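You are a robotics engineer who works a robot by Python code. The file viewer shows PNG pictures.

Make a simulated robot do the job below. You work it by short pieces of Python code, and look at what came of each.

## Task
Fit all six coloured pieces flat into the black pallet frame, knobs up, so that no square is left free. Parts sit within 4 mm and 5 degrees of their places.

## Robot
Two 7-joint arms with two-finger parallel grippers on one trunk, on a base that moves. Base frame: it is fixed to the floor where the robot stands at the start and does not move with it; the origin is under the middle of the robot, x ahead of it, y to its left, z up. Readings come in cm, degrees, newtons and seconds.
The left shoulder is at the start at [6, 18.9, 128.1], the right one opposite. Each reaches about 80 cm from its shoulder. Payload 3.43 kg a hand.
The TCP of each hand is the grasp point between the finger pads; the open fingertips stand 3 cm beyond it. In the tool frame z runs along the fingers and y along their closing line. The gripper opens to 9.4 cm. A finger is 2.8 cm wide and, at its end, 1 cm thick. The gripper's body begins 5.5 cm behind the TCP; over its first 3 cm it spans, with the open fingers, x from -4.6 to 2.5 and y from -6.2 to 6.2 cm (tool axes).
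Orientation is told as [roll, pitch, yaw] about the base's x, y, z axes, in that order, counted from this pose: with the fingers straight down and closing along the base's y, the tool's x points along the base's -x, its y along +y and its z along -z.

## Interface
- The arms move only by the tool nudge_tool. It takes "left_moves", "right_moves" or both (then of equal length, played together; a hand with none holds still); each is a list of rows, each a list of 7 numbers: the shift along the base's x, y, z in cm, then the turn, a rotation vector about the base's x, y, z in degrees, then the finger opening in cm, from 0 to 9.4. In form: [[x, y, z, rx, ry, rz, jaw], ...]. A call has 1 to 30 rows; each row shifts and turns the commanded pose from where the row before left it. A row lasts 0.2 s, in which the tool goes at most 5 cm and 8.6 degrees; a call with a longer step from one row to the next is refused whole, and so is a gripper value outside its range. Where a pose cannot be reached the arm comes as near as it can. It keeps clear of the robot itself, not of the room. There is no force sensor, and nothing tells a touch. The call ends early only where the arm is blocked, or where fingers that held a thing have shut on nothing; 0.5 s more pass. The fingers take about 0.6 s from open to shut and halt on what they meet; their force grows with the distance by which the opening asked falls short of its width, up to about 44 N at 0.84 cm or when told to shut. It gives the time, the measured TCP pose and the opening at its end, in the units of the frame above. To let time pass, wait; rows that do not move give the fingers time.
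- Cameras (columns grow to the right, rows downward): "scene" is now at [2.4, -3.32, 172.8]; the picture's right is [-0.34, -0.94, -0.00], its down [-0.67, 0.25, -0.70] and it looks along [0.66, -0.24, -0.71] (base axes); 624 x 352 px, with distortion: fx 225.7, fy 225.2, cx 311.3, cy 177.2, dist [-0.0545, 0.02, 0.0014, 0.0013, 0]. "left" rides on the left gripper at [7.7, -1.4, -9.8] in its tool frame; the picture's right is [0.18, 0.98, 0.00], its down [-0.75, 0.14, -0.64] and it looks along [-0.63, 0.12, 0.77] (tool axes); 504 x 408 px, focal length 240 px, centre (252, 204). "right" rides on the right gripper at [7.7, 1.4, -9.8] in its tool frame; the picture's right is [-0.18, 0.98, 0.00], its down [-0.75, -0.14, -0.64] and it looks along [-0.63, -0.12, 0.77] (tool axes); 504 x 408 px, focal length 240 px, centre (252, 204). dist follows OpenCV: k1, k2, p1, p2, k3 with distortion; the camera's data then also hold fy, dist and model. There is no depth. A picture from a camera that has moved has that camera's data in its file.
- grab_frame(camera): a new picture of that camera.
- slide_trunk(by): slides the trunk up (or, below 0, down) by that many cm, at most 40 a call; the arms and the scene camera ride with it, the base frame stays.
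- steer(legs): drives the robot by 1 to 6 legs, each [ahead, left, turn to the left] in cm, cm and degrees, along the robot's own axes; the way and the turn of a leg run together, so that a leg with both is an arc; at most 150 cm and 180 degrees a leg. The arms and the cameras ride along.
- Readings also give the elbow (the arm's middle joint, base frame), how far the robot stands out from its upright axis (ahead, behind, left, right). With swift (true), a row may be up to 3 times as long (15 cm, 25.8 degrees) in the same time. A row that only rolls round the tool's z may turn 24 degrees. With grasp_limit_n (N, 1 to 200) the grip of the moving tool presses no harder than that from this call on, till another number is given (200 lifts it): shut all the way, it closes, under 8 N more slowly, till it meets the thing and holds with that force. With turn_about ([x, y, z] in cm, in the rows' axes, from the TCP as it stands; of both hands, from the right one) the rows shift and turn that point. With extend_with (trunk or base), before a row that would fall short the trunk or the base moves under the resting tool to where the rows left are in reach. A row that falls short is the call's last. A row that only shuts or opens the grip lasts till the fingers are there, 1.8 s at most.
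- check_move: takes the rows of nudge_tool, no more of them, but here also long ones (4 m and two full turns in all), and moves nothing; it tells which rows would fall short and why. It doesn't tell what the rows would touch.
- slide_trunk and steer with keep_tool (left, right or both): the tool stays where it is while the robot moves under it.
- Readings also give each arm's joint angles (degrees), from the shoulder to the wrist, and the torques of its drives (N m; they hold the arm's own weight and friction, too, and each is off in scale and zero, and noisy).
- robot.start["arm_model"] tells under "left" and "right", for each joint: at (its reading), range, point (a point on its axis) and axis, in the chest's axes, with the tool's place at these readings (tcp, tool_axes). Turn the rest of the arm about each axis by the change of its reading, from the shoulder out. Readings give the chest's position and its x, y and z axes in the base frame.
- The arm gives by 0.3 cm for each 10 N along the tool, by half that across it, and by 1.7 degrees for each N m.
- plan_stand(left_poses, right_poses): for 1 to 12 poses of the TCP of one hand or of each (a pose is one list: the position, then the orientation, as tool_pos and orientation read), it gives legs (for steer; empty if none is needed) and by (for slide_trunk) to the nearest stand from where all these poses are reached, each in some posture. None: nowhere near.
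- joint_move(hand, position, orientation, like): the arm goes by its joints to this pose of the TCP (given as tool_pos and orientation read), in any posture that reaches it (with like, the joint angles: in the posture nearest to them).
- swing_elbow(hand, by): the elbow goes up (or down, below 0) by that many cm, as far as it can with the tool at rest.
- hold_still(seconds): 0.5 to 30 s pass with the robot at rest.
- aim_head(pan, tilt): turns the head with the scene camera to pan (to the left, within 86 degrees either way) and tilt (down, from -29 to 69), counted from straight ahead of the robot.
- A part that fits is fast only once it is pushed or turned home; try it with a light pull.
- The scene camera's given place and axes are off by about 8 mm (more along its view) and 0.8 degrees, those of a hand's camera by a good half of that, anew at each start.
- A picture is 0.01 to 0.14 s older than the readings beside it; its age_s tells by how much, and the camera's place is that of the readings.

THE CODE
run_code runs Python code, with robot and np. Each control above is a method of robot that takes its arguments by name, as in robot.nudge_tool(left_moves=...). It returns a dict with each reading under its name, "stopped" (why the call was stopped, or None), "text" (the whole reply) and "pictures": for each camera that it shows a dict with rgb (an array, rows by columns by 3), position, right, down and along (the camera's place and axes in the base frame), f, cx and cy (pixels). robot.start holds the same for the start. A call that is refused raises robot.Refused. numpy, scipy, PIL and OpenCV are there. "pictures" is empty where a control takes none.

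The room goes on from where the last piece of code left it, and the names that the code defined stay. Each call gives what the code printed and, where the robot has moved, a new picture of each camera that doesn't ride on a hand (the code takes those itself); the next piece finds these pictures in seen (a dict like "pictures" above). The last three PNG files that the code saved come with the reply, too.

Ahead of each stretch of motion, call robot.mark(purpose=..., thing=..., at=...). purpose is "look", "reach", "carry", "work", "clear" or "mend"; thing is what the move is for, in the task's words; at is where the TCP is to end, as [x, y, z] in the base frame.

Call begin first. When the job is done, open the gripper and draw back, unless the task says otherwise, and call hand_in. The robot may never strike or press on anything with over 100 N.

Request:
begin()

```text
The code runs in /workdir/runs/start0.
clock: 0.0
left_tool_pos: [41.41, -2.13, 110.4]
left_orientation: [0.2, 0.1, 0.0]
left_grip_width: 9.43
left_joint angles: [-30.5, 28.7, 18.7, 95.0, 0.0, 37.6, 30.5]
left_joint torques: [0.38, -12.5, -7.86, -3.96, 0.09, 0.02, 0.01]
left_elbow: [24.76, 7.79, 150.23]
right_tool_pos: [9.85, -54.55, 105.81]
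right_orientation: [0.0, 0.1, 0.0]
right_grip_width: 9.41
right_joint angles: [83.8, 18.4, 38.3, 96.1, 0.0, 27.2, -83.8]
right_joint torques: [-1.44, -13.06, -10.94, -1.57, 0.31, 0.19, -0.11]
right_elbow: [8.06, -39.19, 148.96]
trunk travel left (down, up): [-85.3, 13.7]
robot x, y, heading: [-0.37, 0.06, -0.1]
stands out: [46.8, 23.0, 27.7, 60.7]
chest position: [0.09, -0.18, 128.09]
chest axes: [[1.0, 0.0, -0.0007], [0.0, 1.0, 0.0017], [0.0007, -0.0017, 1.0]]
head pan, tilt: [-20.1, 45.6]
at 0 s; pictures: scene
```

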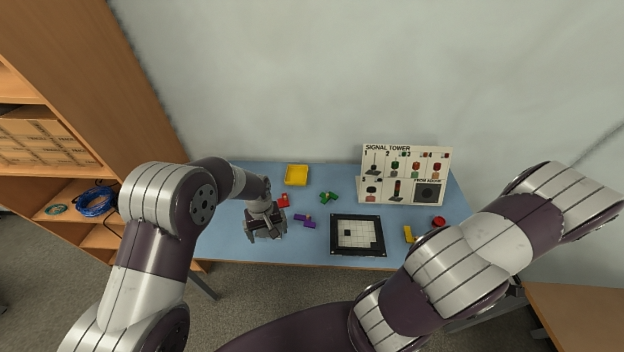

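```python
from PIL import Image
import cv2
print(robot.start.keys())
def save(p,name,scale=2,crop=None):
    im=Image.fromarray(np.asarray(p['rgb']).astype(np.uint8))
    if crop: im=im.crop(crop)
    im=im.resize((int(im.width*scale),int(im.height*scale)),Image.BICUBIC)
    im.save(name)
P={}
for c in ['scene','left','right']:
    r=robot.grab_frame(camera=c)
    P[c]=r['pictures'][c]
    print({k:v for k,v in P[c].items() if k!='rgb'})
save(P['scene'],'s.png',5,(190,130,490,290))
save(P['left'],'l.png',2)
save(P['right'],'r.png',2)
print(robot.start['arm_model'])
```

```text
dict_keys(['stopped', 'text', 'clock', 'left_tool_pos', 'left_orientation', 'left_grip_width', 'left_joint angles', 'left_joint torques', 'left_elbow', 'right_tool_pos', 'right_orientation', 'right_grip_width', 'right_joint angles', 'right_joint torques', 'right_elbow', 'trunk travel left (down, up)', 'robot x, y, heading', 'stands out', 'chest position', 'chest axes', 'head pan, tilt', 'pictures', 'arm_model'])
{'position': array([  2.4 ,  -3.32, 172.8 ]), 'right': array([-0.344 , -0.939 , -0.0013]), 'down': array([-0.6709,  0.2468, -0.6993]), 'along': array([ 0.6569, -0.2396, -0.7149]), 'f': 225.7, 'cx': 311.3, 'cy': 177.2, 'fy': 225.2, 'dist': array([-0.0545,  0.02  ,  0.0014,  0.0013,  0.    ]), 'model': 'radial', 'age_s': 0.025}
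{'position': array([ 33.59,  -3.63, 120.12]), 'right': array([-0.1843,  0.9829,  0.002 ]), 'down': array([0.7533, 0.1399, 0.6426]), 'along': array([ 0.6313,  0.1199, -0.7661]), 'f': 240.2, 'cx': 252.0, 'cy': 204.0, 'age_s': 0.048}
{'position': array([  2.2 , -53.12, 115.51]), 'right': array([0.1829, 0.9831, 0.0017]), 'down': array([ 0.7548, -0.1416,  0.6405]), 'along': array([ 0.63  , -0.1158, -0.768 ]), 'f': 240.2, 'cx': 252.0, 'cy': 204.0, 'age_s': 0.047}
{'left': {'at': [-30.55, 28.71, 18.71, 94.96, 0.05, 37.59, 30.5], 'range': [[-129.0, 129.0], [-18.0, 155.0], [-26.0, 95.0], [2.0, 147.0], [-164.0, 164.0], [-115.0, 55.0], [-172.0, 172.0]], 'point': [[5.92, 19.08, -9.99], [5.91, 19.1, 0.01], [12.47, 15.25, 13.95], [24.55, 8.13, 22.16], [31.47, 4.04, 17.43], [41.15, -1.69, 2.88], [41.16, -1.71, -4.12]], 'axis': [[-0.0007, 0.0017, 1.0], [0.5082, 0.8612, -0.0011], [0.5082, 0.8612, -0.0011], [0.5082, 0.8612, -0.0011], [-0.5262, 0.3115, 0.7912], [0.5077, 0.8616, -0.0016], [-0.0008, 0.0023, 1.0]], 'slides': [False, False, False, False, False, False, False], 'tcp': [41.17, -1.74, -17.62], 'tool_axes': [[-1.0, 0.0001, -0.0008], [0.0001, 1.0, -0.0023], [0.0008, -0.0023, -1.0]]}, 'right': {'at': [83.84, 18.38, 38.3, 96.06, -0.01, 27.22, -83.83], 'range': [[-129.0, 129.0], [-18.0, 155.0], [-26.0, 95.0], [2.0, 147.0], [-164.0, 164.0], [-115.0, 55.0], [-172.0, 172.0]], 'point': [[5.92, -18.68, -9.92], [5.91, -18.67, 0.08], [6.44, -23.62, 15.15], [8.06, -38.69, 21.0], [8.82, -45.71, 14.91], [9.74, -54.11, -1.43], [9.74, -54.13, -8.43]], 'axis': [[0.0007, -0.0017, -1.0], [0.9942, 0.1073, 0.0005], [0.9942, 0.1073, 0.0005], [0.9942, 0.1073, 0.0005], [0.0498, -0.4569, -0.8881], [0.9942, 0.1076, 0.0004], [0.0006, -0.0024, -1.0]], 'slides': [False, False, False, False, False, False, False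], 'tcp': [9.75, -54.16, -21.93], 'tool_axes': [[-1.0, -0.0001, -0.0006], [-0.0001, 1.0, -0.0024], [0.0006, -0.0024, -1.0]]}}
at 0 s; pictures: s.png, l.png, r.png
```

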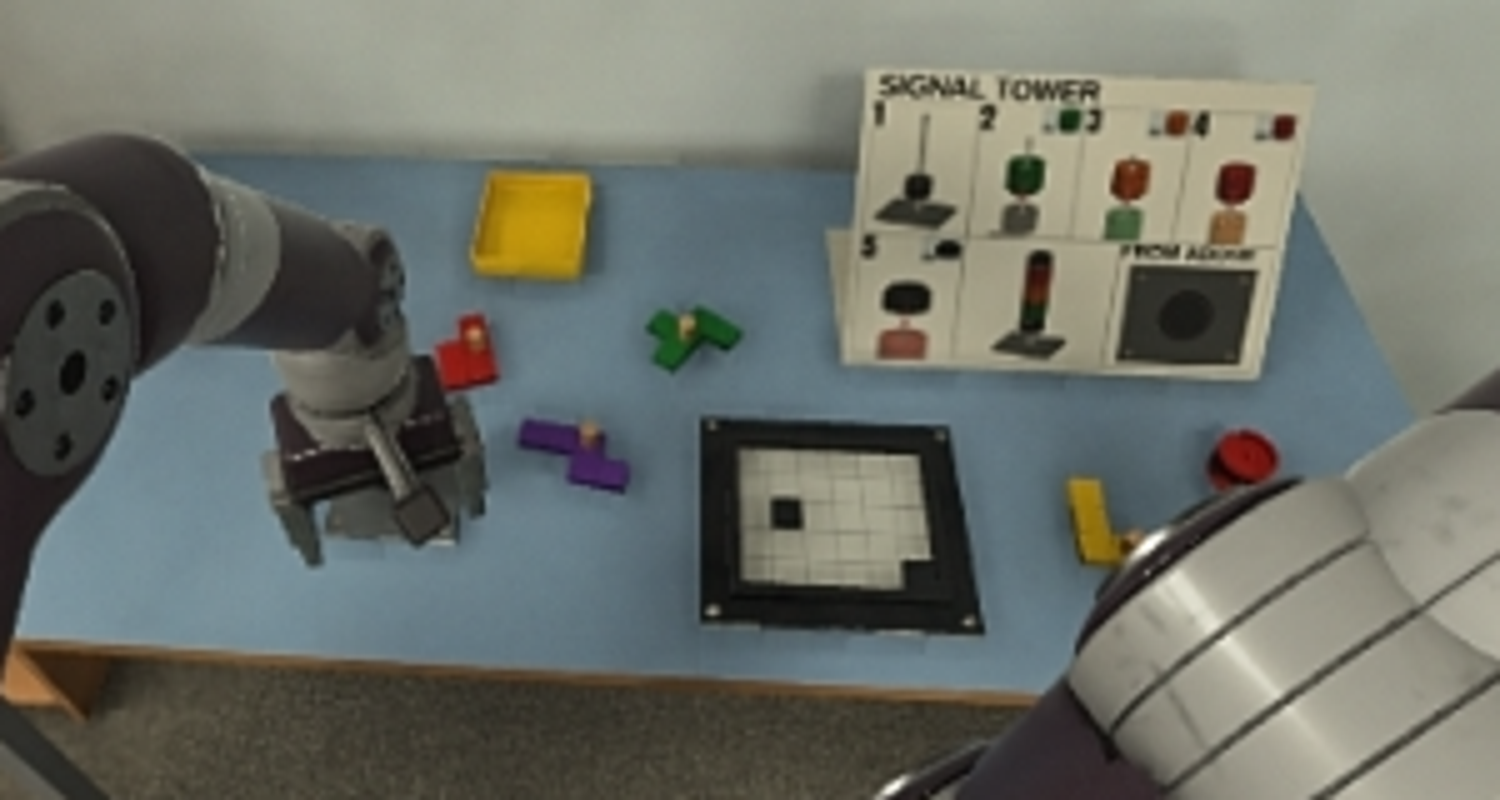

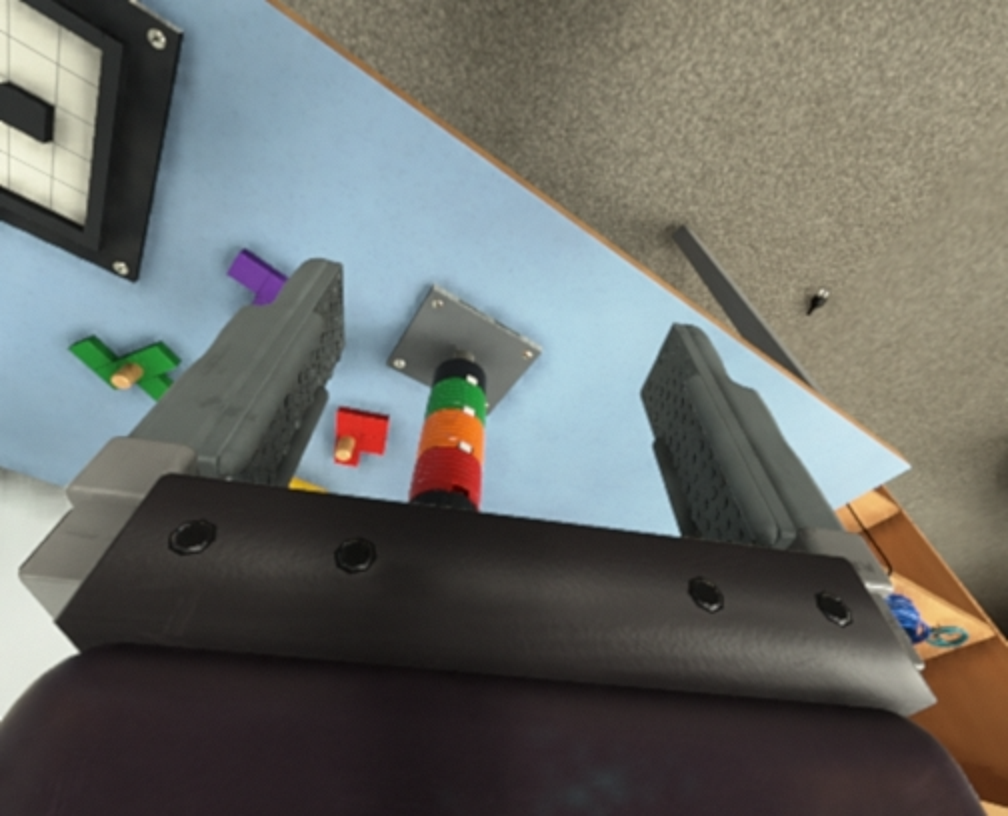

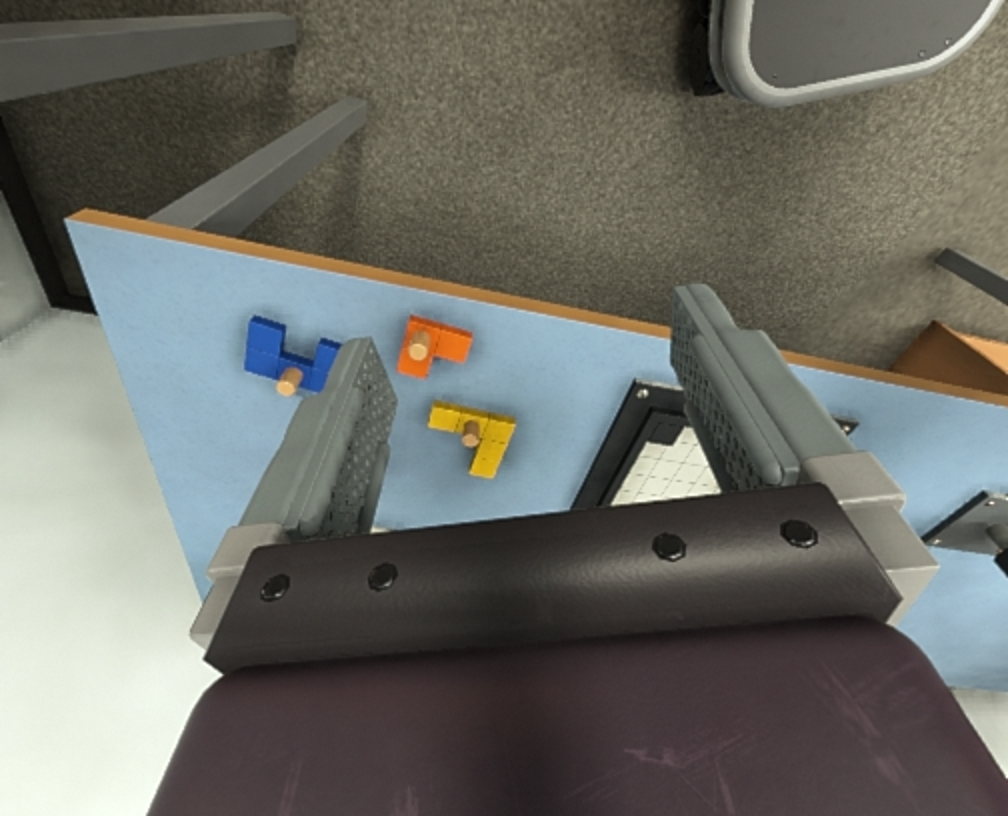

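```python
def ray(p,u,v):
    fx=p['f'];fy=p.get('fy',fx)
    if 'dist' in p:
        K=np.array([[fx,0,p['cx']],[0,fy,p['cy']],[0,0,1.]])
        x,y=cv2.undistortPoints(np.array([[[u,v]]],float),K,np.array(p['dist'],float))[0,0]
    else: x=(u-p['cx'])/fx;y=(v-p['cy'])/fy
    d=np.array(p['along'])+x*np.array(p['right'])+y*np.array(p['down'])
    return np.array(p['position'],float),d/np.linalg.norm(d)
def onz(p,u,v,z):
    o,d=ray(p,u,v);return o+d*(z-o[2])/d[2]
def proj(p,X):
    X=np.atleast_2d(X).astype(float)-p['position']
    x=X@p['right'];y=X@p['down'];z=X@p['along']
    x=x/z;y=y/z
    if 'dist' in p:
        k1,k2,p1,p2,k3=p['dist'];r2=x*x+y*y;rad=1+k1*r2+k2*r2*r2+k3*r2**3
        x,y=x*rad+2*p1*x*y+p2*(r2+2*x*x),y*rad+p1*(r2+2*y*y)+2*p2*x*y
    return np.stack([p['f']*x+p['cx'],p.get('fy',p['f'])*y+p['cy']],-1)
def tri(obs):
    A=np.zeros((3,3));b=np.zeros(3);rs=[]
    for p,u,v in obs:
        o,d=ray(p,u,v);M=np.eye(3)-np.outer(d,d);A+=M;b+=M@o;rs.append((o,M))
    X=np.linalg.solve(A,b)
    return X,[np.linalg.norm(M@(X-o)) for o,M in rs]
S,L,R=P['scene'],P['left'],P['right']
def s5(u,v): return (S,190+u/5-.5,130+v/5-.5)
def l2(u,v): return (L,u/2-.5,v/2-.5)
def r2(u,v): return (R,u/2-.5,v/2-.5)
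print('screw NL',tri([s5(712,610),l2(156,38),r2(845,427)]))
print('screw FL',tri([s5(712,427),l2(121,268)]))
print('screw NR',tri([s5(968,620),r2(642,393)]))
print('green knob',tri([s5(687,320),l2(120,380)]))
print('red knob',tri([s5(476,334),l2(344,454)]))
print('yellow knob',tri([s5(1135,539),r2(470,439)]))
print('table edge', tri([s5(1070,480),r2(494,477)]))
save(P['scene'],'s.png',12,(320,205,400,265))
save(P['left'],'l.png',4,(0,0,280,270))
save(P['right'],'r.png',4,(100,130,400,290))
```

```text
screw NL (array([ 40.06563875, -26.15941556,  80.68549284]), [np.float64(1.594275980921999), np.float64(0.8911535481502693), np.float64(0.7091774593256787)])
screw FL (array([ 59.58631016, -35.43401532,  77.83103665]), [np.float64(1.1635622446020255), np.float64(1.1635622446020035)])
screw NR (array([ 31.85011212, -46.24366397,  81.37347091]), [np.float64(1.0958557407169205), np.float64(1.0958557407169043)])
green knob (array([ 72.87402025, -38.65336498,  78.61285824]), [np.float64(1.1884912990572938), np.float64(1.1884912990572756)])
red knob (array([ 87.04534011, -17.47544853,  70.58867087]), [np.float64(0.10052215386606435), np.float64(0.10052215386606593)])
yellow knob (array([ 32.47082265, -62.69791224,  83.6931159 ]), [np.float64(1.2404451429352048), np.float64(1.2404451429352155)])
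table edge (array([ 40.3918602 , -62.15627435,  81.6051519 ]), [np.float64(1.3835700744350337), np.float64(1.3835700744350221)])
at 0 s; pictures: s.png, l.png, r.png
```

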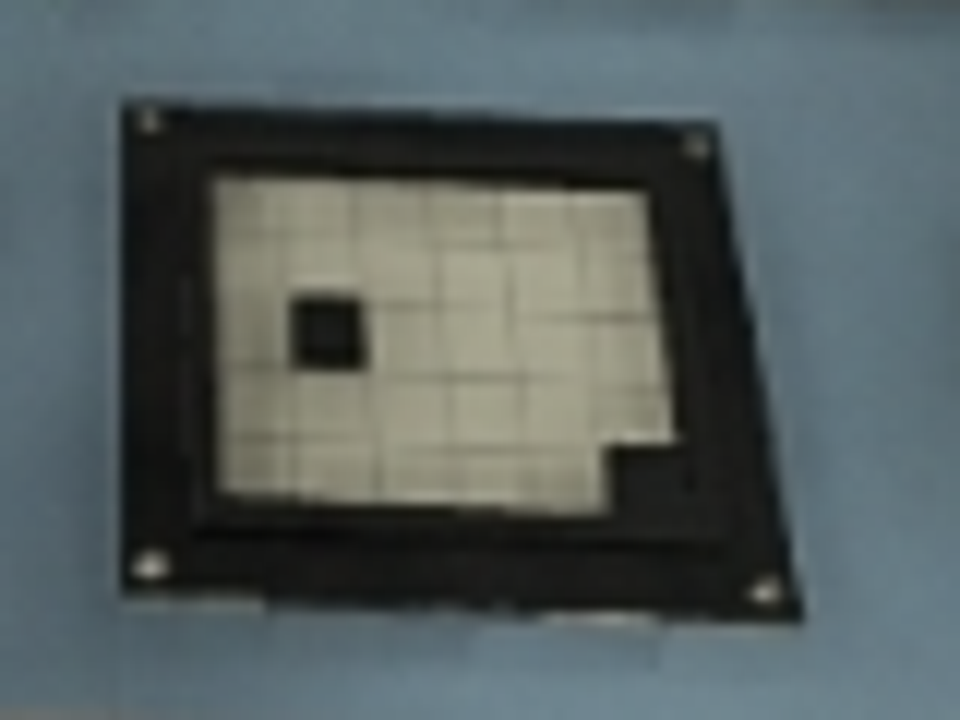

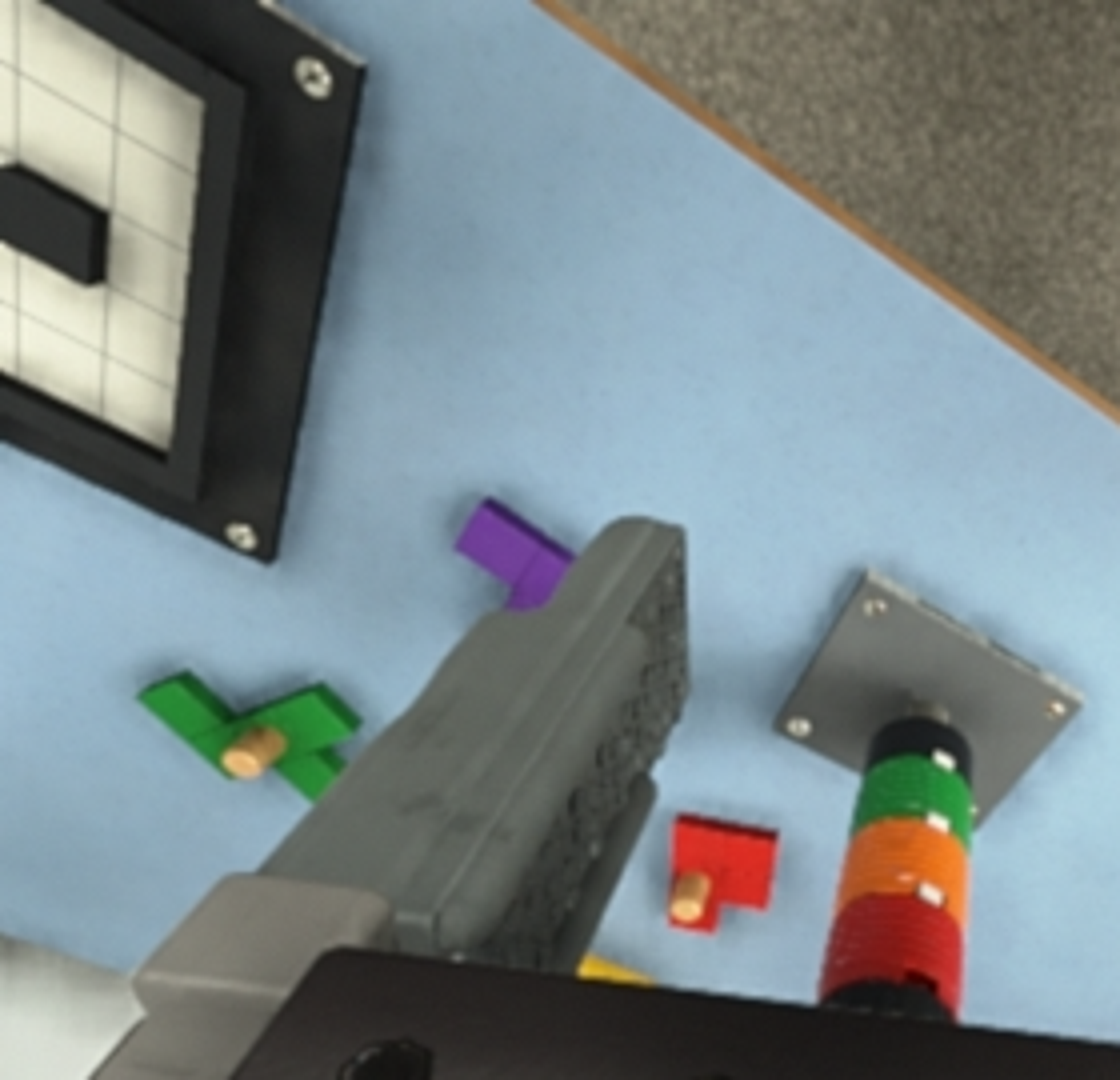

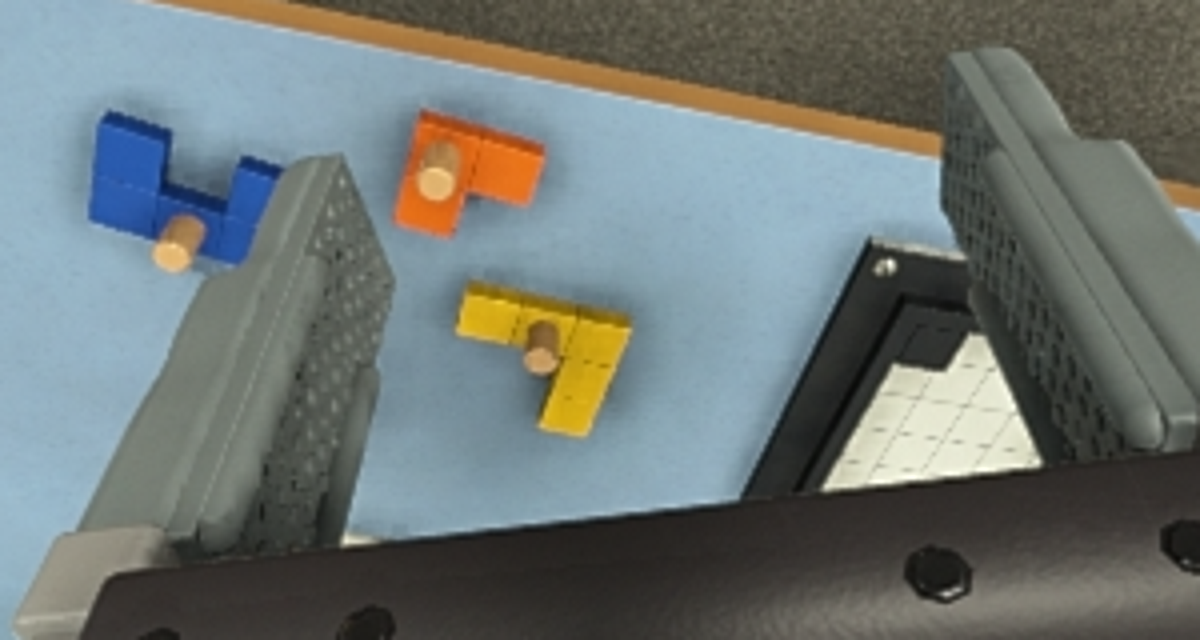

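```python
def topdown(p,z,x0,x1,y0,y1,res=10):
    # image up = +x, image right = -y
    xs=np.arange(x1,x0,-1/res);ys=np.arange(y1,y0,-1/res)
    X,Y=np.meshgrid(xs,ys,indexing='ij')
    W=np.stack([X.ravel(),Y.ravel(),np.full(X.size,z)],-1)
    uv=proj(p,W).reshape(X.shape+(2,)).astype(np.float32)
    dep=((W-p['position'])@p['along']).reshape(X.shape)
    uv[dep<=0]=-100
    im=cv2.remap(np.asarray(p['rgb']).astype(np.uint8),uv[...,0],uv[...,1],cv2.INTER_CUBIC)
    im=np.ascontiguousarray(im)
    st=10 if res<15 else 5
    for x in range(int(np.ceil(x0/st)*st),int(x1),st):
        for y in range(int(np.ceil(y0/st)*st),int(y1),st):
            c=(int((y1-y)*res),int((x1-x)*res))
            cv2.drawMarker(im,c,(255,0,255),cv2.MARKER_CROSS,6,1)
            if x%10==0 and y%10==0: cv2.putText(im,f'{x},{y}',(c[0]+2,c[1]-3),0,0.33,(255,255,255),1)
    return im
for n,p in P.items():
    Image.fromarray(topdown(p,80,0,95,-100,20,9)).save(f't_{n}.png')
```

```text
at 0 s; pictures: t_scene.png, t_left.png, t_right.png
```

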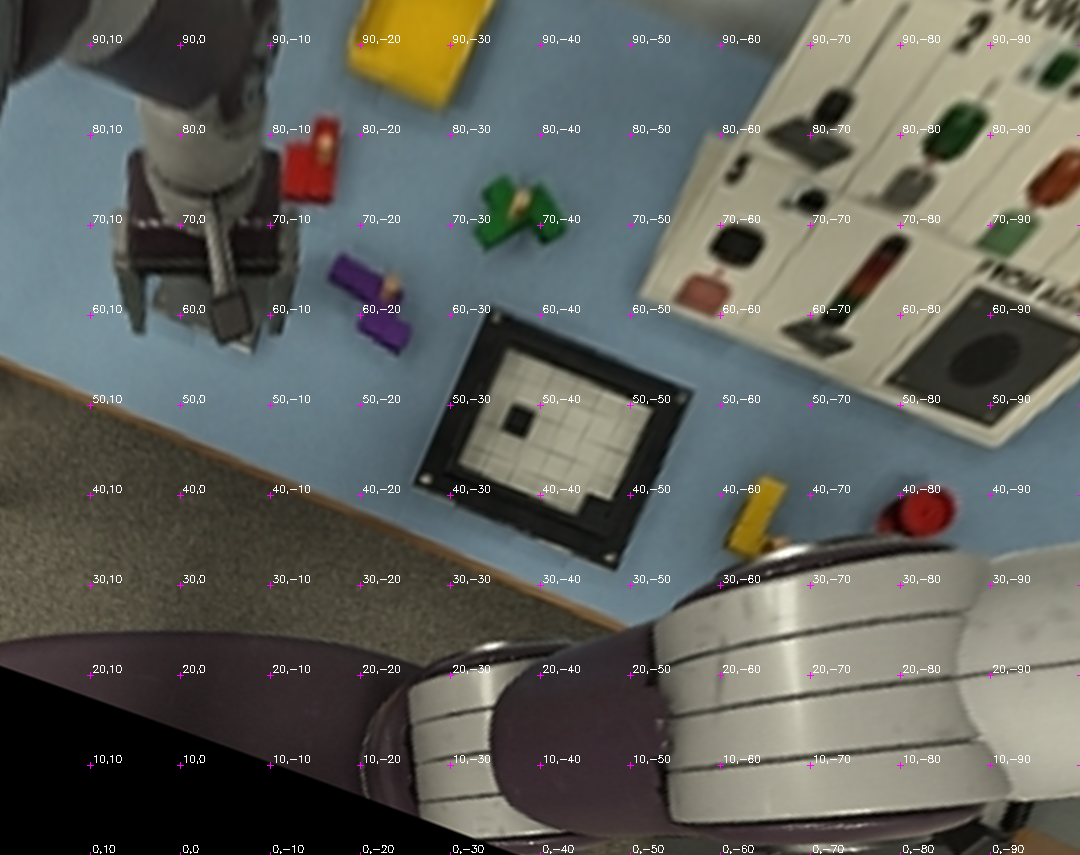

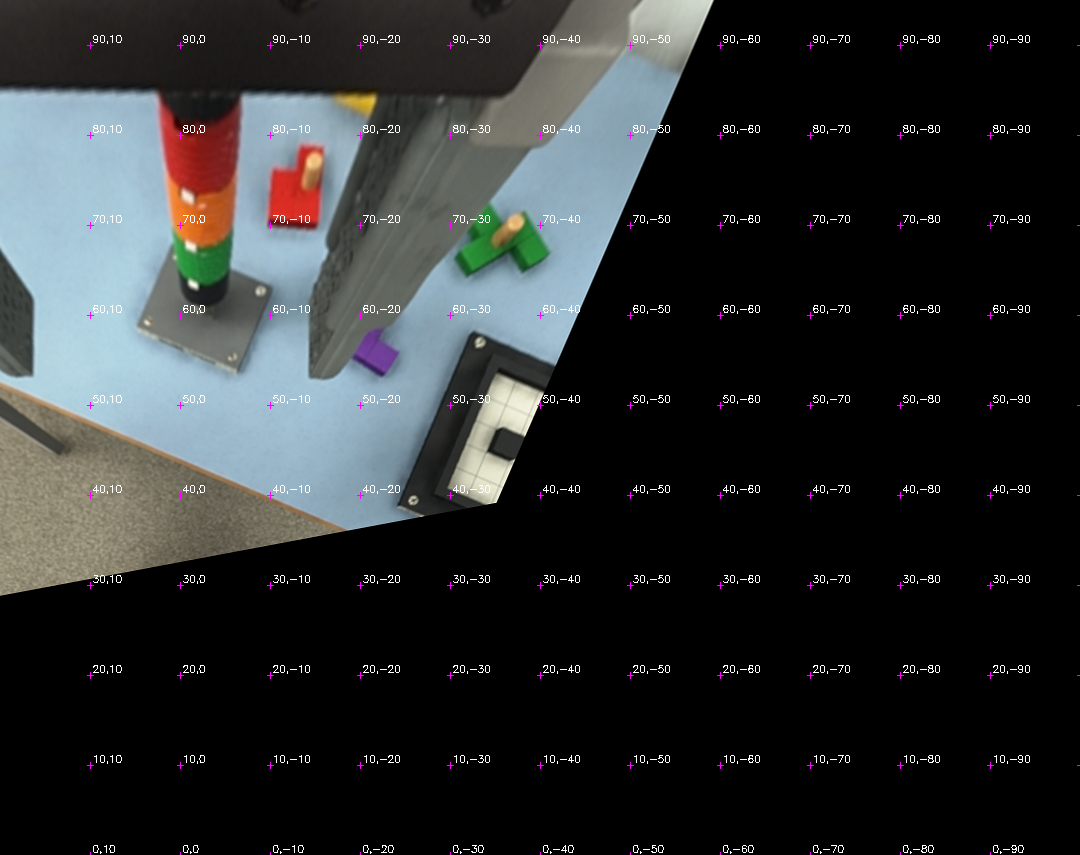

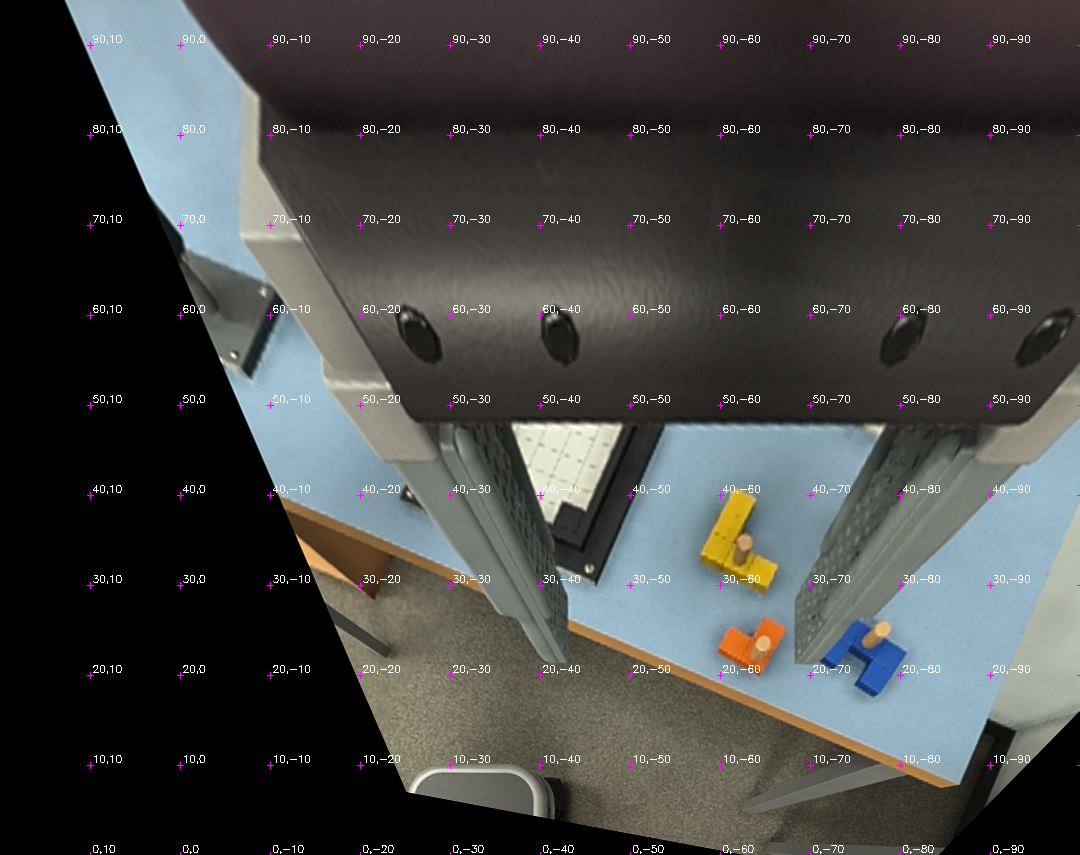

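```python
# cells as (a,b): a ahead, b left, knob at (0,0)
def parse(s):
    rows=s.split('/');c=[]
    for i,r in enumerate(rows):
        for j,ch in enumerate(r):
            if ch!='.': c.append((-i,-j))
            if ch=='K': k=(-i,-j)
    return [(a-k[0],b-k[1]) for a,b in c]
SH={'red':parse('.X/XK/XX'),'purple':parse('XXK./..XX'),'green':parse('.X./XKX/..X'),'yellow':parse('X../X../XKX'),'orange':parse('.X/XK'),'blue':parse('XKX/X.X')}
def rot(c,k):
    for _ in range(k%4): c=[(-b,a) for a,b in c]
    return c
free={(-i,-j) for i in range(5) for j in range(6)}-{(-2,-1),(-4,-5)}
def solve(free,left,SH):
    if not left: yield {};return
    t=max(free)
    for n in left:
        for k in range(4):
            c=rot(SH[n],k);m=max(c);o=(t[0]-m[0],t[1]-m[1])
            cs={(a+o[0],b+o[1]) for a,b in c}
            if cs<=free:
                for s in solve(free-cs,[x for x in left if x!=n],SH):
                    yield {**s,n:(k,o,cs)}
sols=list(solve(free,list(SH),SH))
for s in sols:
    g=[['#']*6 for _ in range(5)]
    for n,(k,o,cs) in s.items():
        for a,b in cs: g[-a][-b]=n[0]
        g[-o[0]][-o[1]]=n[0].upper()
    print('\n'.join(' '.join(r) for r in g),{n:(v[0]*90,v[1]) for n,v in s.items()});print()
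th=np.radians(-23);U=np.array([np.cos(th),np.sin(th)]);V=np.array([-np.sin(th),np.cos(th)])
uv=lambda X:(round(X[:2]@U,1),round(X[:2]@V,1))
print('side table',uv(onz(S,520,283,75)),uv(onz(S,560,350,75)))
print('wall foot',uv(onz(R,25,150,0)),uv(onz(R,3,60,0)), 'legs',uv(onz(R,177,55,0)),uv(onz(R,145,15,0)))
print('base',onz(R,380,50,15),onz(R,470,32,15),onz(R,358,10,15))
lp=[[74.5,-14.3,85,0,0,-23],[60,-21.5,85,0,0,-23],[68,-35.5,85,0,0,-23],[44,-40,85,0,0,-23],[74.5,-14.3,95,0,0,-23],[68,-35.5,95,0,0,-23]]
rp=[[33,-62,85,0,0,-23],[22,-64,85,0,0,-23],[24,-77,85,0,0,-23],[52,-38,85,0,0,-23],[42,-32,85,0,0,-23],[44,-40,95,0,0,-23]]
print(robot.plan_stand(left_poses=lp,right_poses=rp)['text'])
Image.fromarray(np.hstack([topdown(S,81,50,85,-48,-8,18),topdown(L,81,50,85,-48,-8,18)])).save('a.png')
```

```text
r r b b g g
R r B g G y
r # b b g Y
o p p y y y
O o P p p # {'purple': (180, (-4, -2)), 'orange': (270, (-4, 0)), 'yellow': (90, (-2, -5)), 'green': (90, (-1, -4)), 'blue': (90, (-1, -2)), 'red': (180, (-1, 0))}

side table (np.float64(40.7), np.float64(-88.7)) (np.float64(18.5), np.float64(-88.6))
wall foot (np.float64(106.3), np.float64(-151.7)) (np.float64(62.7), np.float64(-145.3)) legs (np.float64(45.3), np.float64(-74.5)) (np.float64(34.7), np.float64(-86.6))
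base [ 22.98395004 -10.54589495  15.        ] [23.16231688 18.89954837 15.        ] [ 10.10990361 -19.28645268  15.        ]
legs: [[15.0, -30.0, 0.0], [0.0, 0.0, -30.0]]
by: -10.0
at 0 s; pictures: scene, a.png
```

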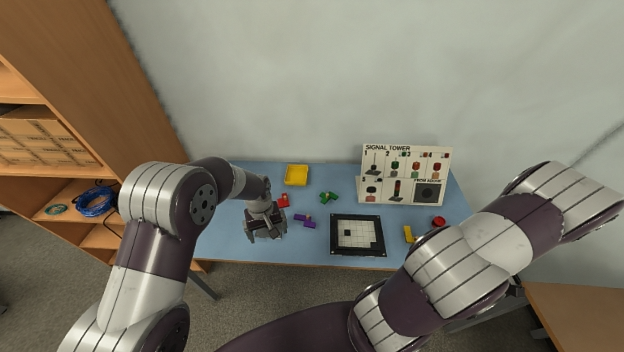

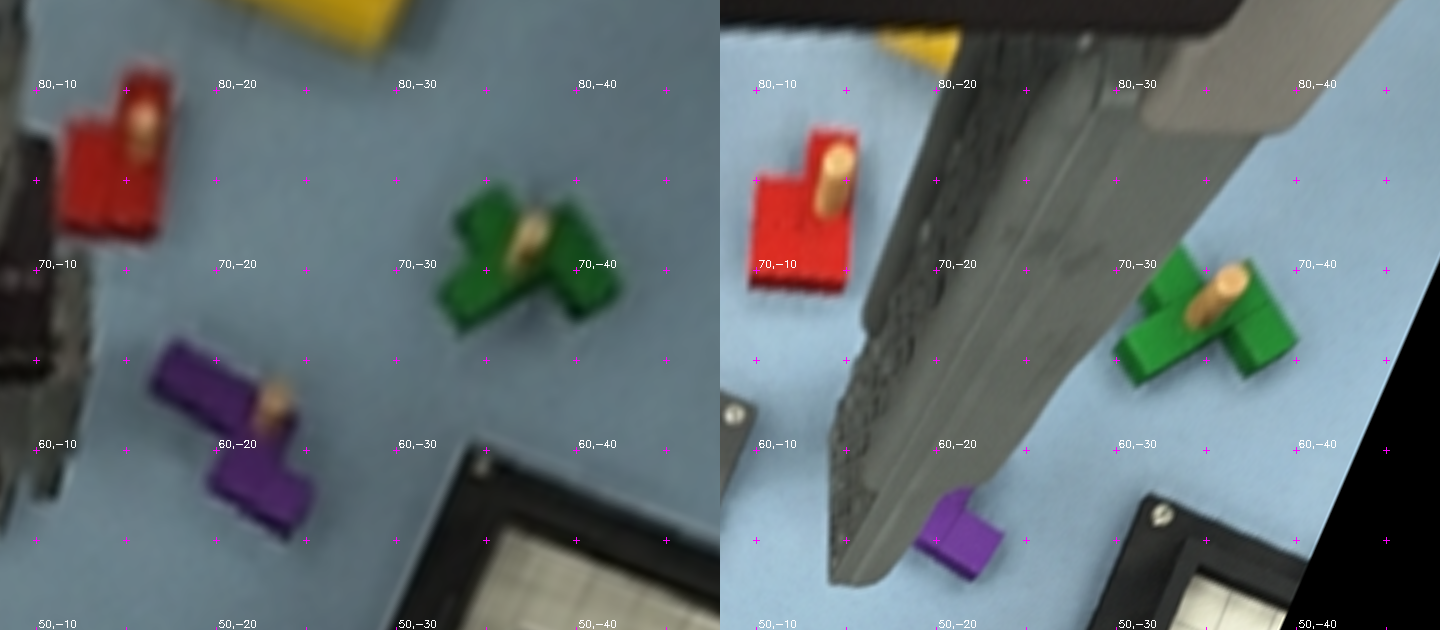

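```python
SOL=sols[0]
from scipy.spatial.transform import Rotation as Rot
LOG=[]
def snap(cam,tag):
    r=robot.grab_frame(camera=cam);p=dict(r['pictures'][cam]);p['cam']=cam;p['tag']=tag
    p['keys']=list(r.keys())
    if cam!='scene':
        src=r if cam+'_tool_pos' in r else last
        p['tp']=np.array(src[cam+'_tool_pos']);p['to']=np.array(src[cam+'_orientation']);p['gw']=src[cam+'_grip_width']
    LOG.append(p);return p
last=robot.start
L0=snap('left','start');R0=snap('right','start');S0=snap('scene','start')
print(L0['keys'])
robot.mark(purpose='reach',thing='coloured pieces and pallet frame',at=[49.6,-44,110.4])
last=robot.steer(legs=[[17.3,-23.0,-23.0]])
print(last['text'])
L1=snap('left','stand');R1=snap('right','stand');S1=snap('scene','stand')
save(L1,'l.png',2);save(R1,'r.png',2)
```

```text
['stopped', 'text', 'taken', 'pictures']
clock: 2.4
left_tool_pos: [49.75, -43.68, 110.37]
left_orientation: [0.2, 0.1, -22.9]
left_grip_width: 9.43
left_joint angles: [-30.6, 28.8, 18.6, 94.9, 0.0, 37.8, 30.6]
left_joint torques: [0.8, -13.37, -7.54, -3.49, 0.23, -0.04, -0.06]
left_elbow: [38.01, -27.86, 150.23]
right_tool_pos: [0.43, -79.82, 105.87]
right_orientation: [0.1, 0.0, -22.8]
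right_grip_width: 9.41
right_joint angles: [83.8, 18.5, 38.3, 96.0, -0.1, 27.3, -83.7]
right_joint torques: [-1.4, -13.64, -10.61, -1.23, 0.27, 0.15, -0.08]
right_elbow: [4.81, -64.7, 149.08]
trunk travel left (down, up): [-85.3, 13.7]
robot x, y, heading: [12.04, -25.6, -23.0]
stands out: [46.9, 25.9, 27.5, 60.9]
chest position: [12.45, -25.91, 128.02]
chest axes: [[0.9215, -0.3884, -0.0012], [0.3884, 0.9215, 0.0027], [0.0001, -0.003, 1.0]]
head pan, tilt: [-20.1, 45.6]
at 2 s; pictures: scene, l.png, r.png
```

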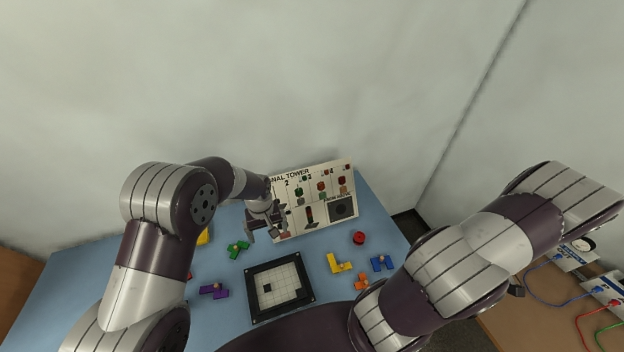

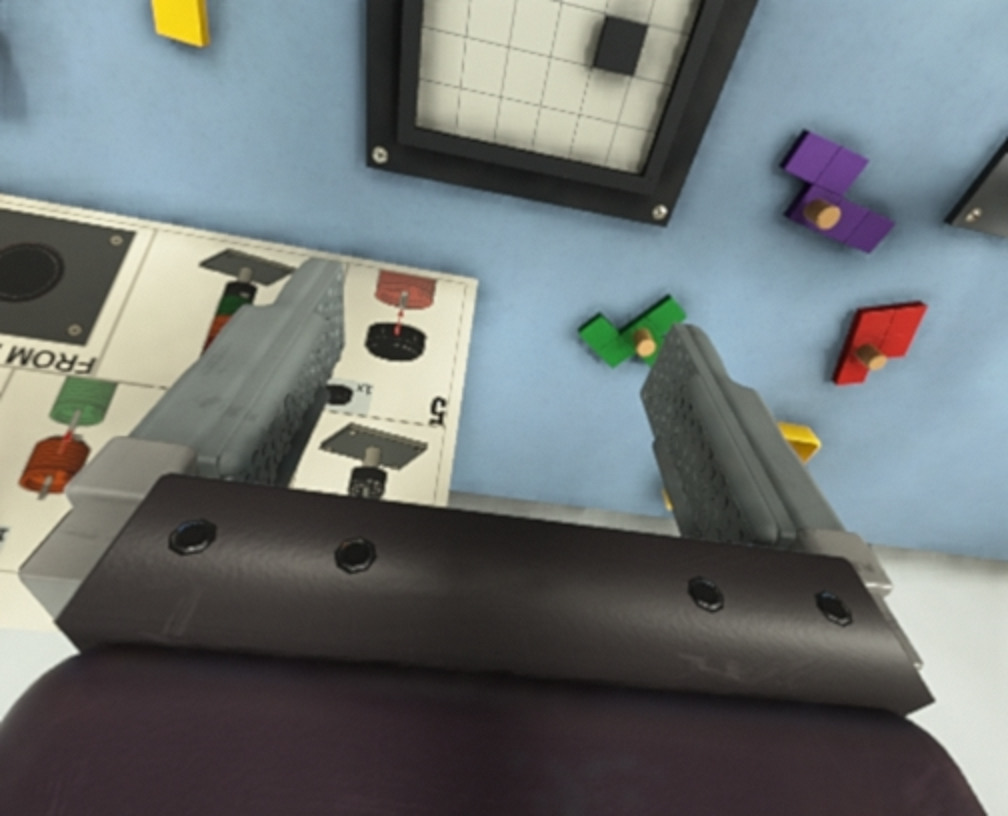

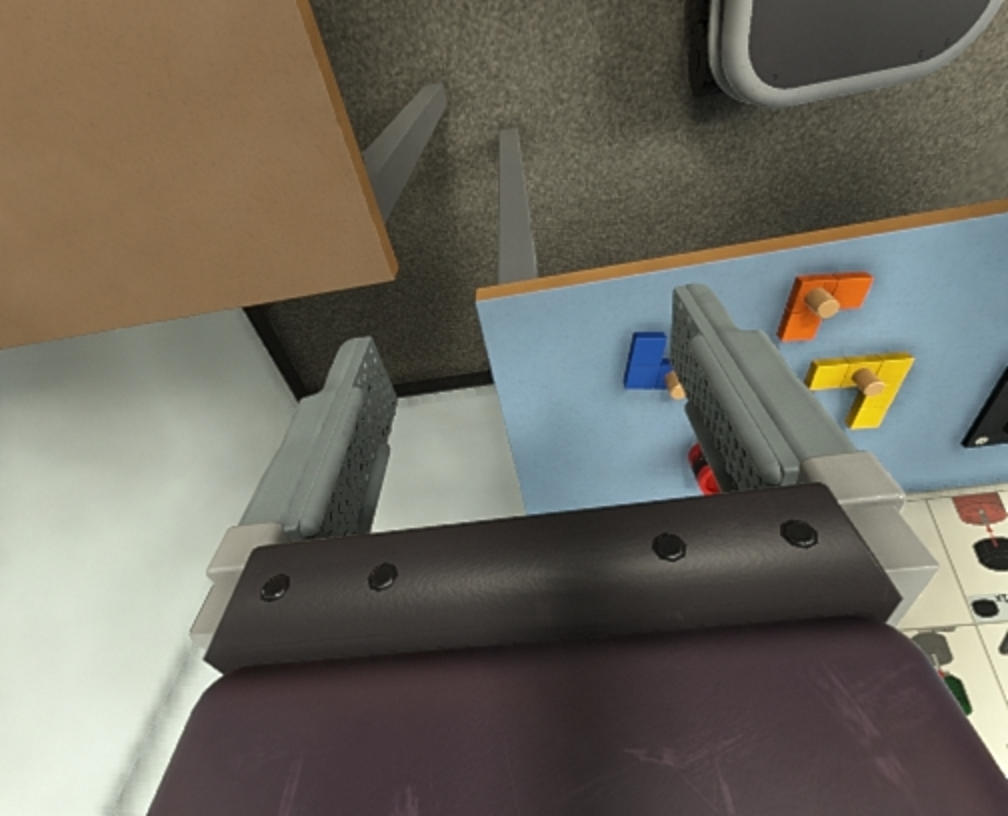

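```python
def o2(p,u,v): return (p,u/2-.5,v/2-.5)
np.set_printoptions(precision=3,suppress=True,linewidth=150)
def T(n,*o):
    X,e=tri([o2(*a) for a in o]);print(n,X,np.array(e));return X
T('screw FL',(L0,121,268),(L1,659,212))
T('plate corner FL',(L0,136,281),(L1,665,226))
T('green knob',(L0,120,380),(L1,645,347))
T('red knob',(L0,344,454),(L1,877,361))
T('red corner',(L0,357,466),(L1,866,380))
T('red corner2',(L0,384,455),(L1,906,355))
T('purple corner',(L0,227,273),(L1,783,168))
T('floor corner FL',(L0,84,227),(L1,642,174))
T('orange knob',(R0,418,351),(R1,827,307))
T('yellow knob',(R0,470,439),(R1,874,386))
T('yellow corner',(R0,493,478),(R1,877,427))
T('orange corner',(R0,426,379),(R1,812,338))
T('table corner',(R0,65,219),(R1,476,300))
Image.fromarray(topdown(L1,81,35,80,-65,-5,20)).save('a.png')
Image.fromarray(topdown(R1,81,10,55,-90,-45,20)).save('b.png')
Image.fromarray(topdown(S1,81,10,85,-95,-5,12)).save('c.png')
```

```text
screw FL [ 56.611 -32.663  80.855] [0.115 0.115]
plate corner FL [ 57.979 -32.1    80.389] [0.155 0.155]
green knob [ 67.408 -34.642  83.209] [0.186 0.186]
red knob [ 73.554 -13.866  83.322] [0.134 0.134]
red corner [ 77.317 -12.938  81.5  ] [0.162 0.162]
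red corner2 [75.001 -9.898 81.42 ] [0.175 0.175]
purple corner [ 55.25  -23.683  81.159] [0.109 0.109]
floor corner FL [ 53.223 -34.024  81.446] [0.21 0.21]
orange knob [ 22.56  -64.251  81.618] [0.082 0.082]
yellow knob [ 33.179 -62.283  81.607] [0.054 0.054]
yellow corner [ 41.853 -61.817  79.151] [0.13 0.13]
orange corner [ 27.014 -65.174  79.329] [0.06 0.06]
table corner [  8.139 -87.769  78.622] [0.029 0.029]
at 2 s; pictures: a.png, b.png, c.png
```

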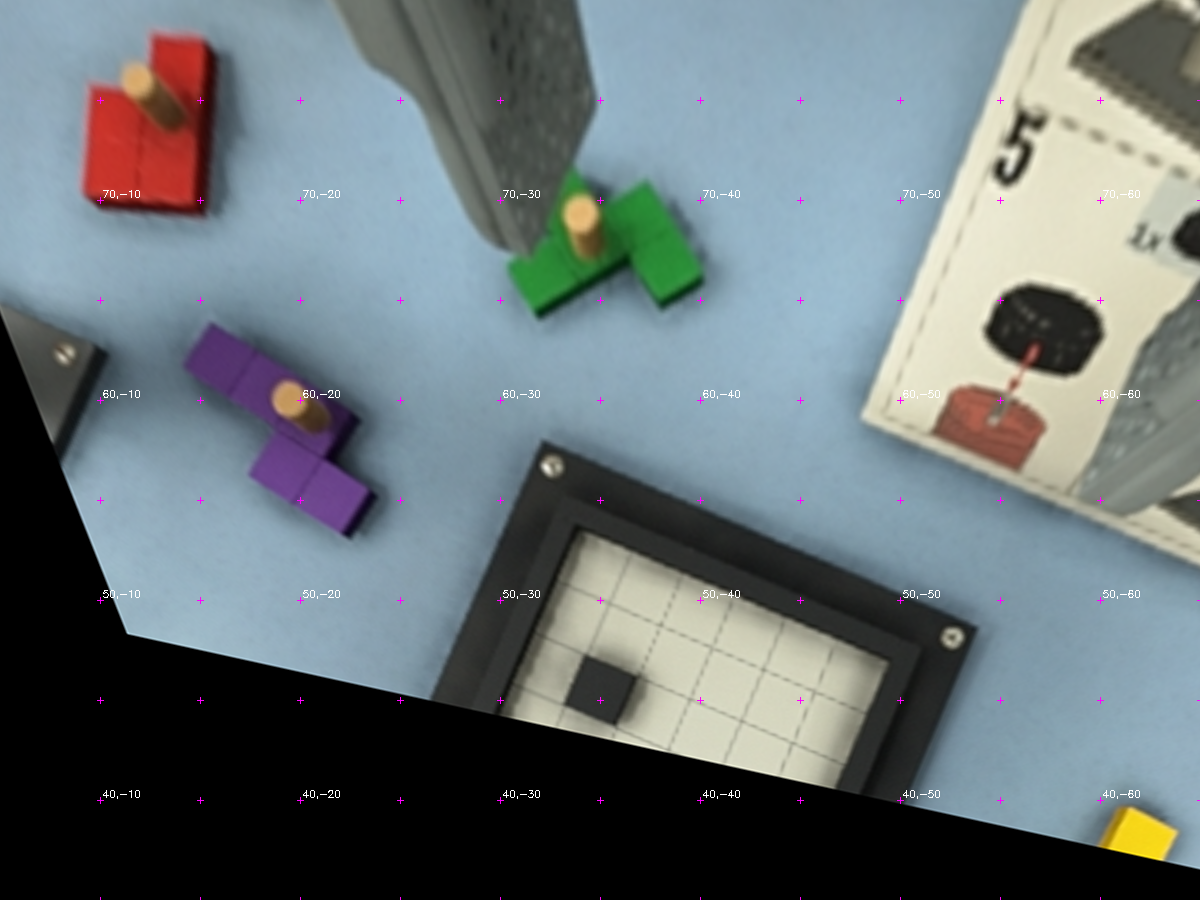

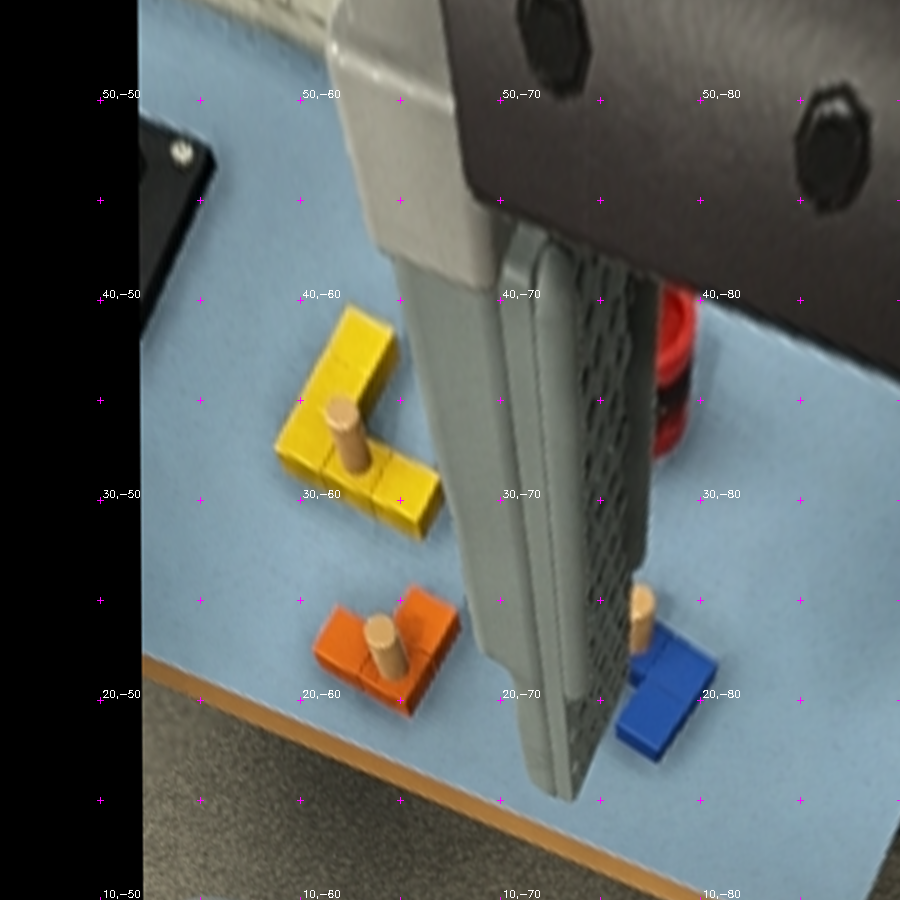

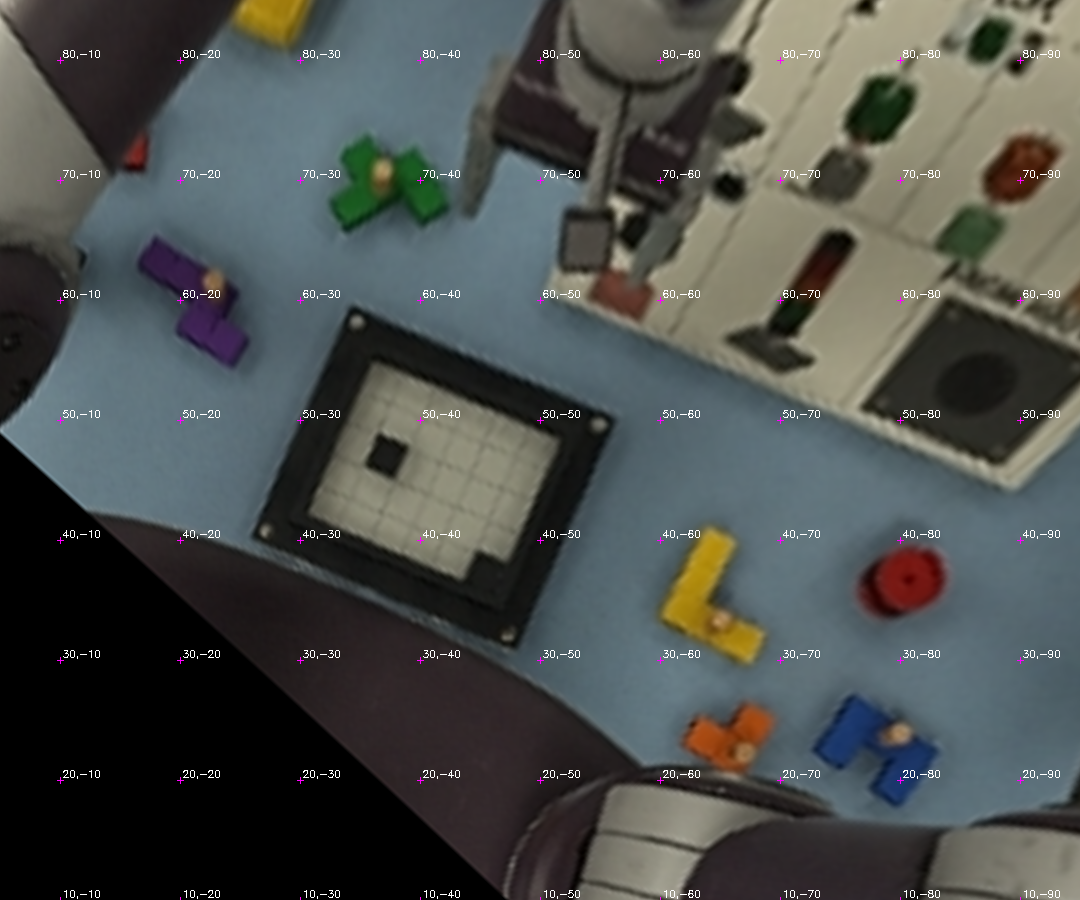

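```python
from scipy.interpolate import PchipInterpolator, CubicSpline
def pose(h): return np.array(last[h+'_tool_pos'],float),np.array(last[h+'_orientation'],float)
def ease(n,ramp=3):
    v=np.minimum(1,np.minimum((np.arange(n)+.6)/ramp,(np.arange(n)[::-1]+.5)/ramp))
    return np.r_[0,np.cumsum(v)]/v.sum()
def bez(C,t):
    C=np.array(C,float);from math import comb
    n=len(C)-1
    return sum(comb(n,i)*((1-t)**(n-i)*t**i)[:,None]*C[i] for i in range(n+1))
def rows_from(path,jaw,vmax=3.8,wmax=8.2,nmin=3,ramp=3,n=None):
    # path: dense Nx4 (x,y,z,yaw); jaw: scalar or N
    d=np.diff(path,axis=0)
    c=np.maximum(np.linalg.norm(d[:,:3],axis=1)/vmax,np.abs(d[:,3])/wmax)+1e-9
    s=np.r_[0,np.cumsum(c)]
    if n is None:
        n=nmin
        while np.diff(ease(n,ramp)).max()*s[-1]>1: n+=1
    e=ease(n,ramp)*s[-1]
    Q=np.stack([np.interp(e,s,path[:,k]) for k in range(4)],-1)
    J=np.interp(e,s,np.broadcast_to(jaw,len(s)))[1:]
    D=np.diff(Q,axis=0)
    return [[float(a[0]),float(a[1]),float(a[2]),0.,0.,float(a[3]),round(float(j),2)] for a,j in zip(D,J)]
def go(**kw):
    global last
    last=robot.nudge_tool(**kw)
    for h in ('left','right'):
        if h+'_moves' in kw: print(h,len(kw[h+'_moves']),'rows',last[h+'_tool_pos'],last[h+'_orientation'],last[h+'_grip_width'],last[h+'_joint angles'],last[h+'_joint torques'])
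    print('stopped',last['stopped'],'t',last['clock'],'chest',last['chest position'])
tt=np.linspace(0,1,200)
p0,o0=pose('left')
path=bez([[*p0,o0[2]],[58,-35,108,-17],[67.3,-34.4,101,-12],[67.3,-34.4,93,-12]],tt)
rows=rows_from(path,np.interp(tt,[0,.7,1],[9.4,4.0,4.0]))
print(robot.check_move(left_moves=rows)['text'])
robot.mark(purpose='reach',thing='green piece',at=[67.3,-34.4,93])
go(left_moves=rows)
L2=snap('left','hover green');save(L2,'l.png',2)
```

```text
every row is in reach
left 11 rows [67.22, -34.15, 93.14] [0.3, 0.0, -11.9] 3.99 [-6.5, 63.3, 17.3, 66.3, -0.4, 33.1, 17.8] [0.52, -16.92, -8.03, -3.47, 0.12, -0.02, 0.0]
stopped None t 5.7 chest [12.55, -25.69, 127.99]
at 6 s; pictures: scene, l.png
```

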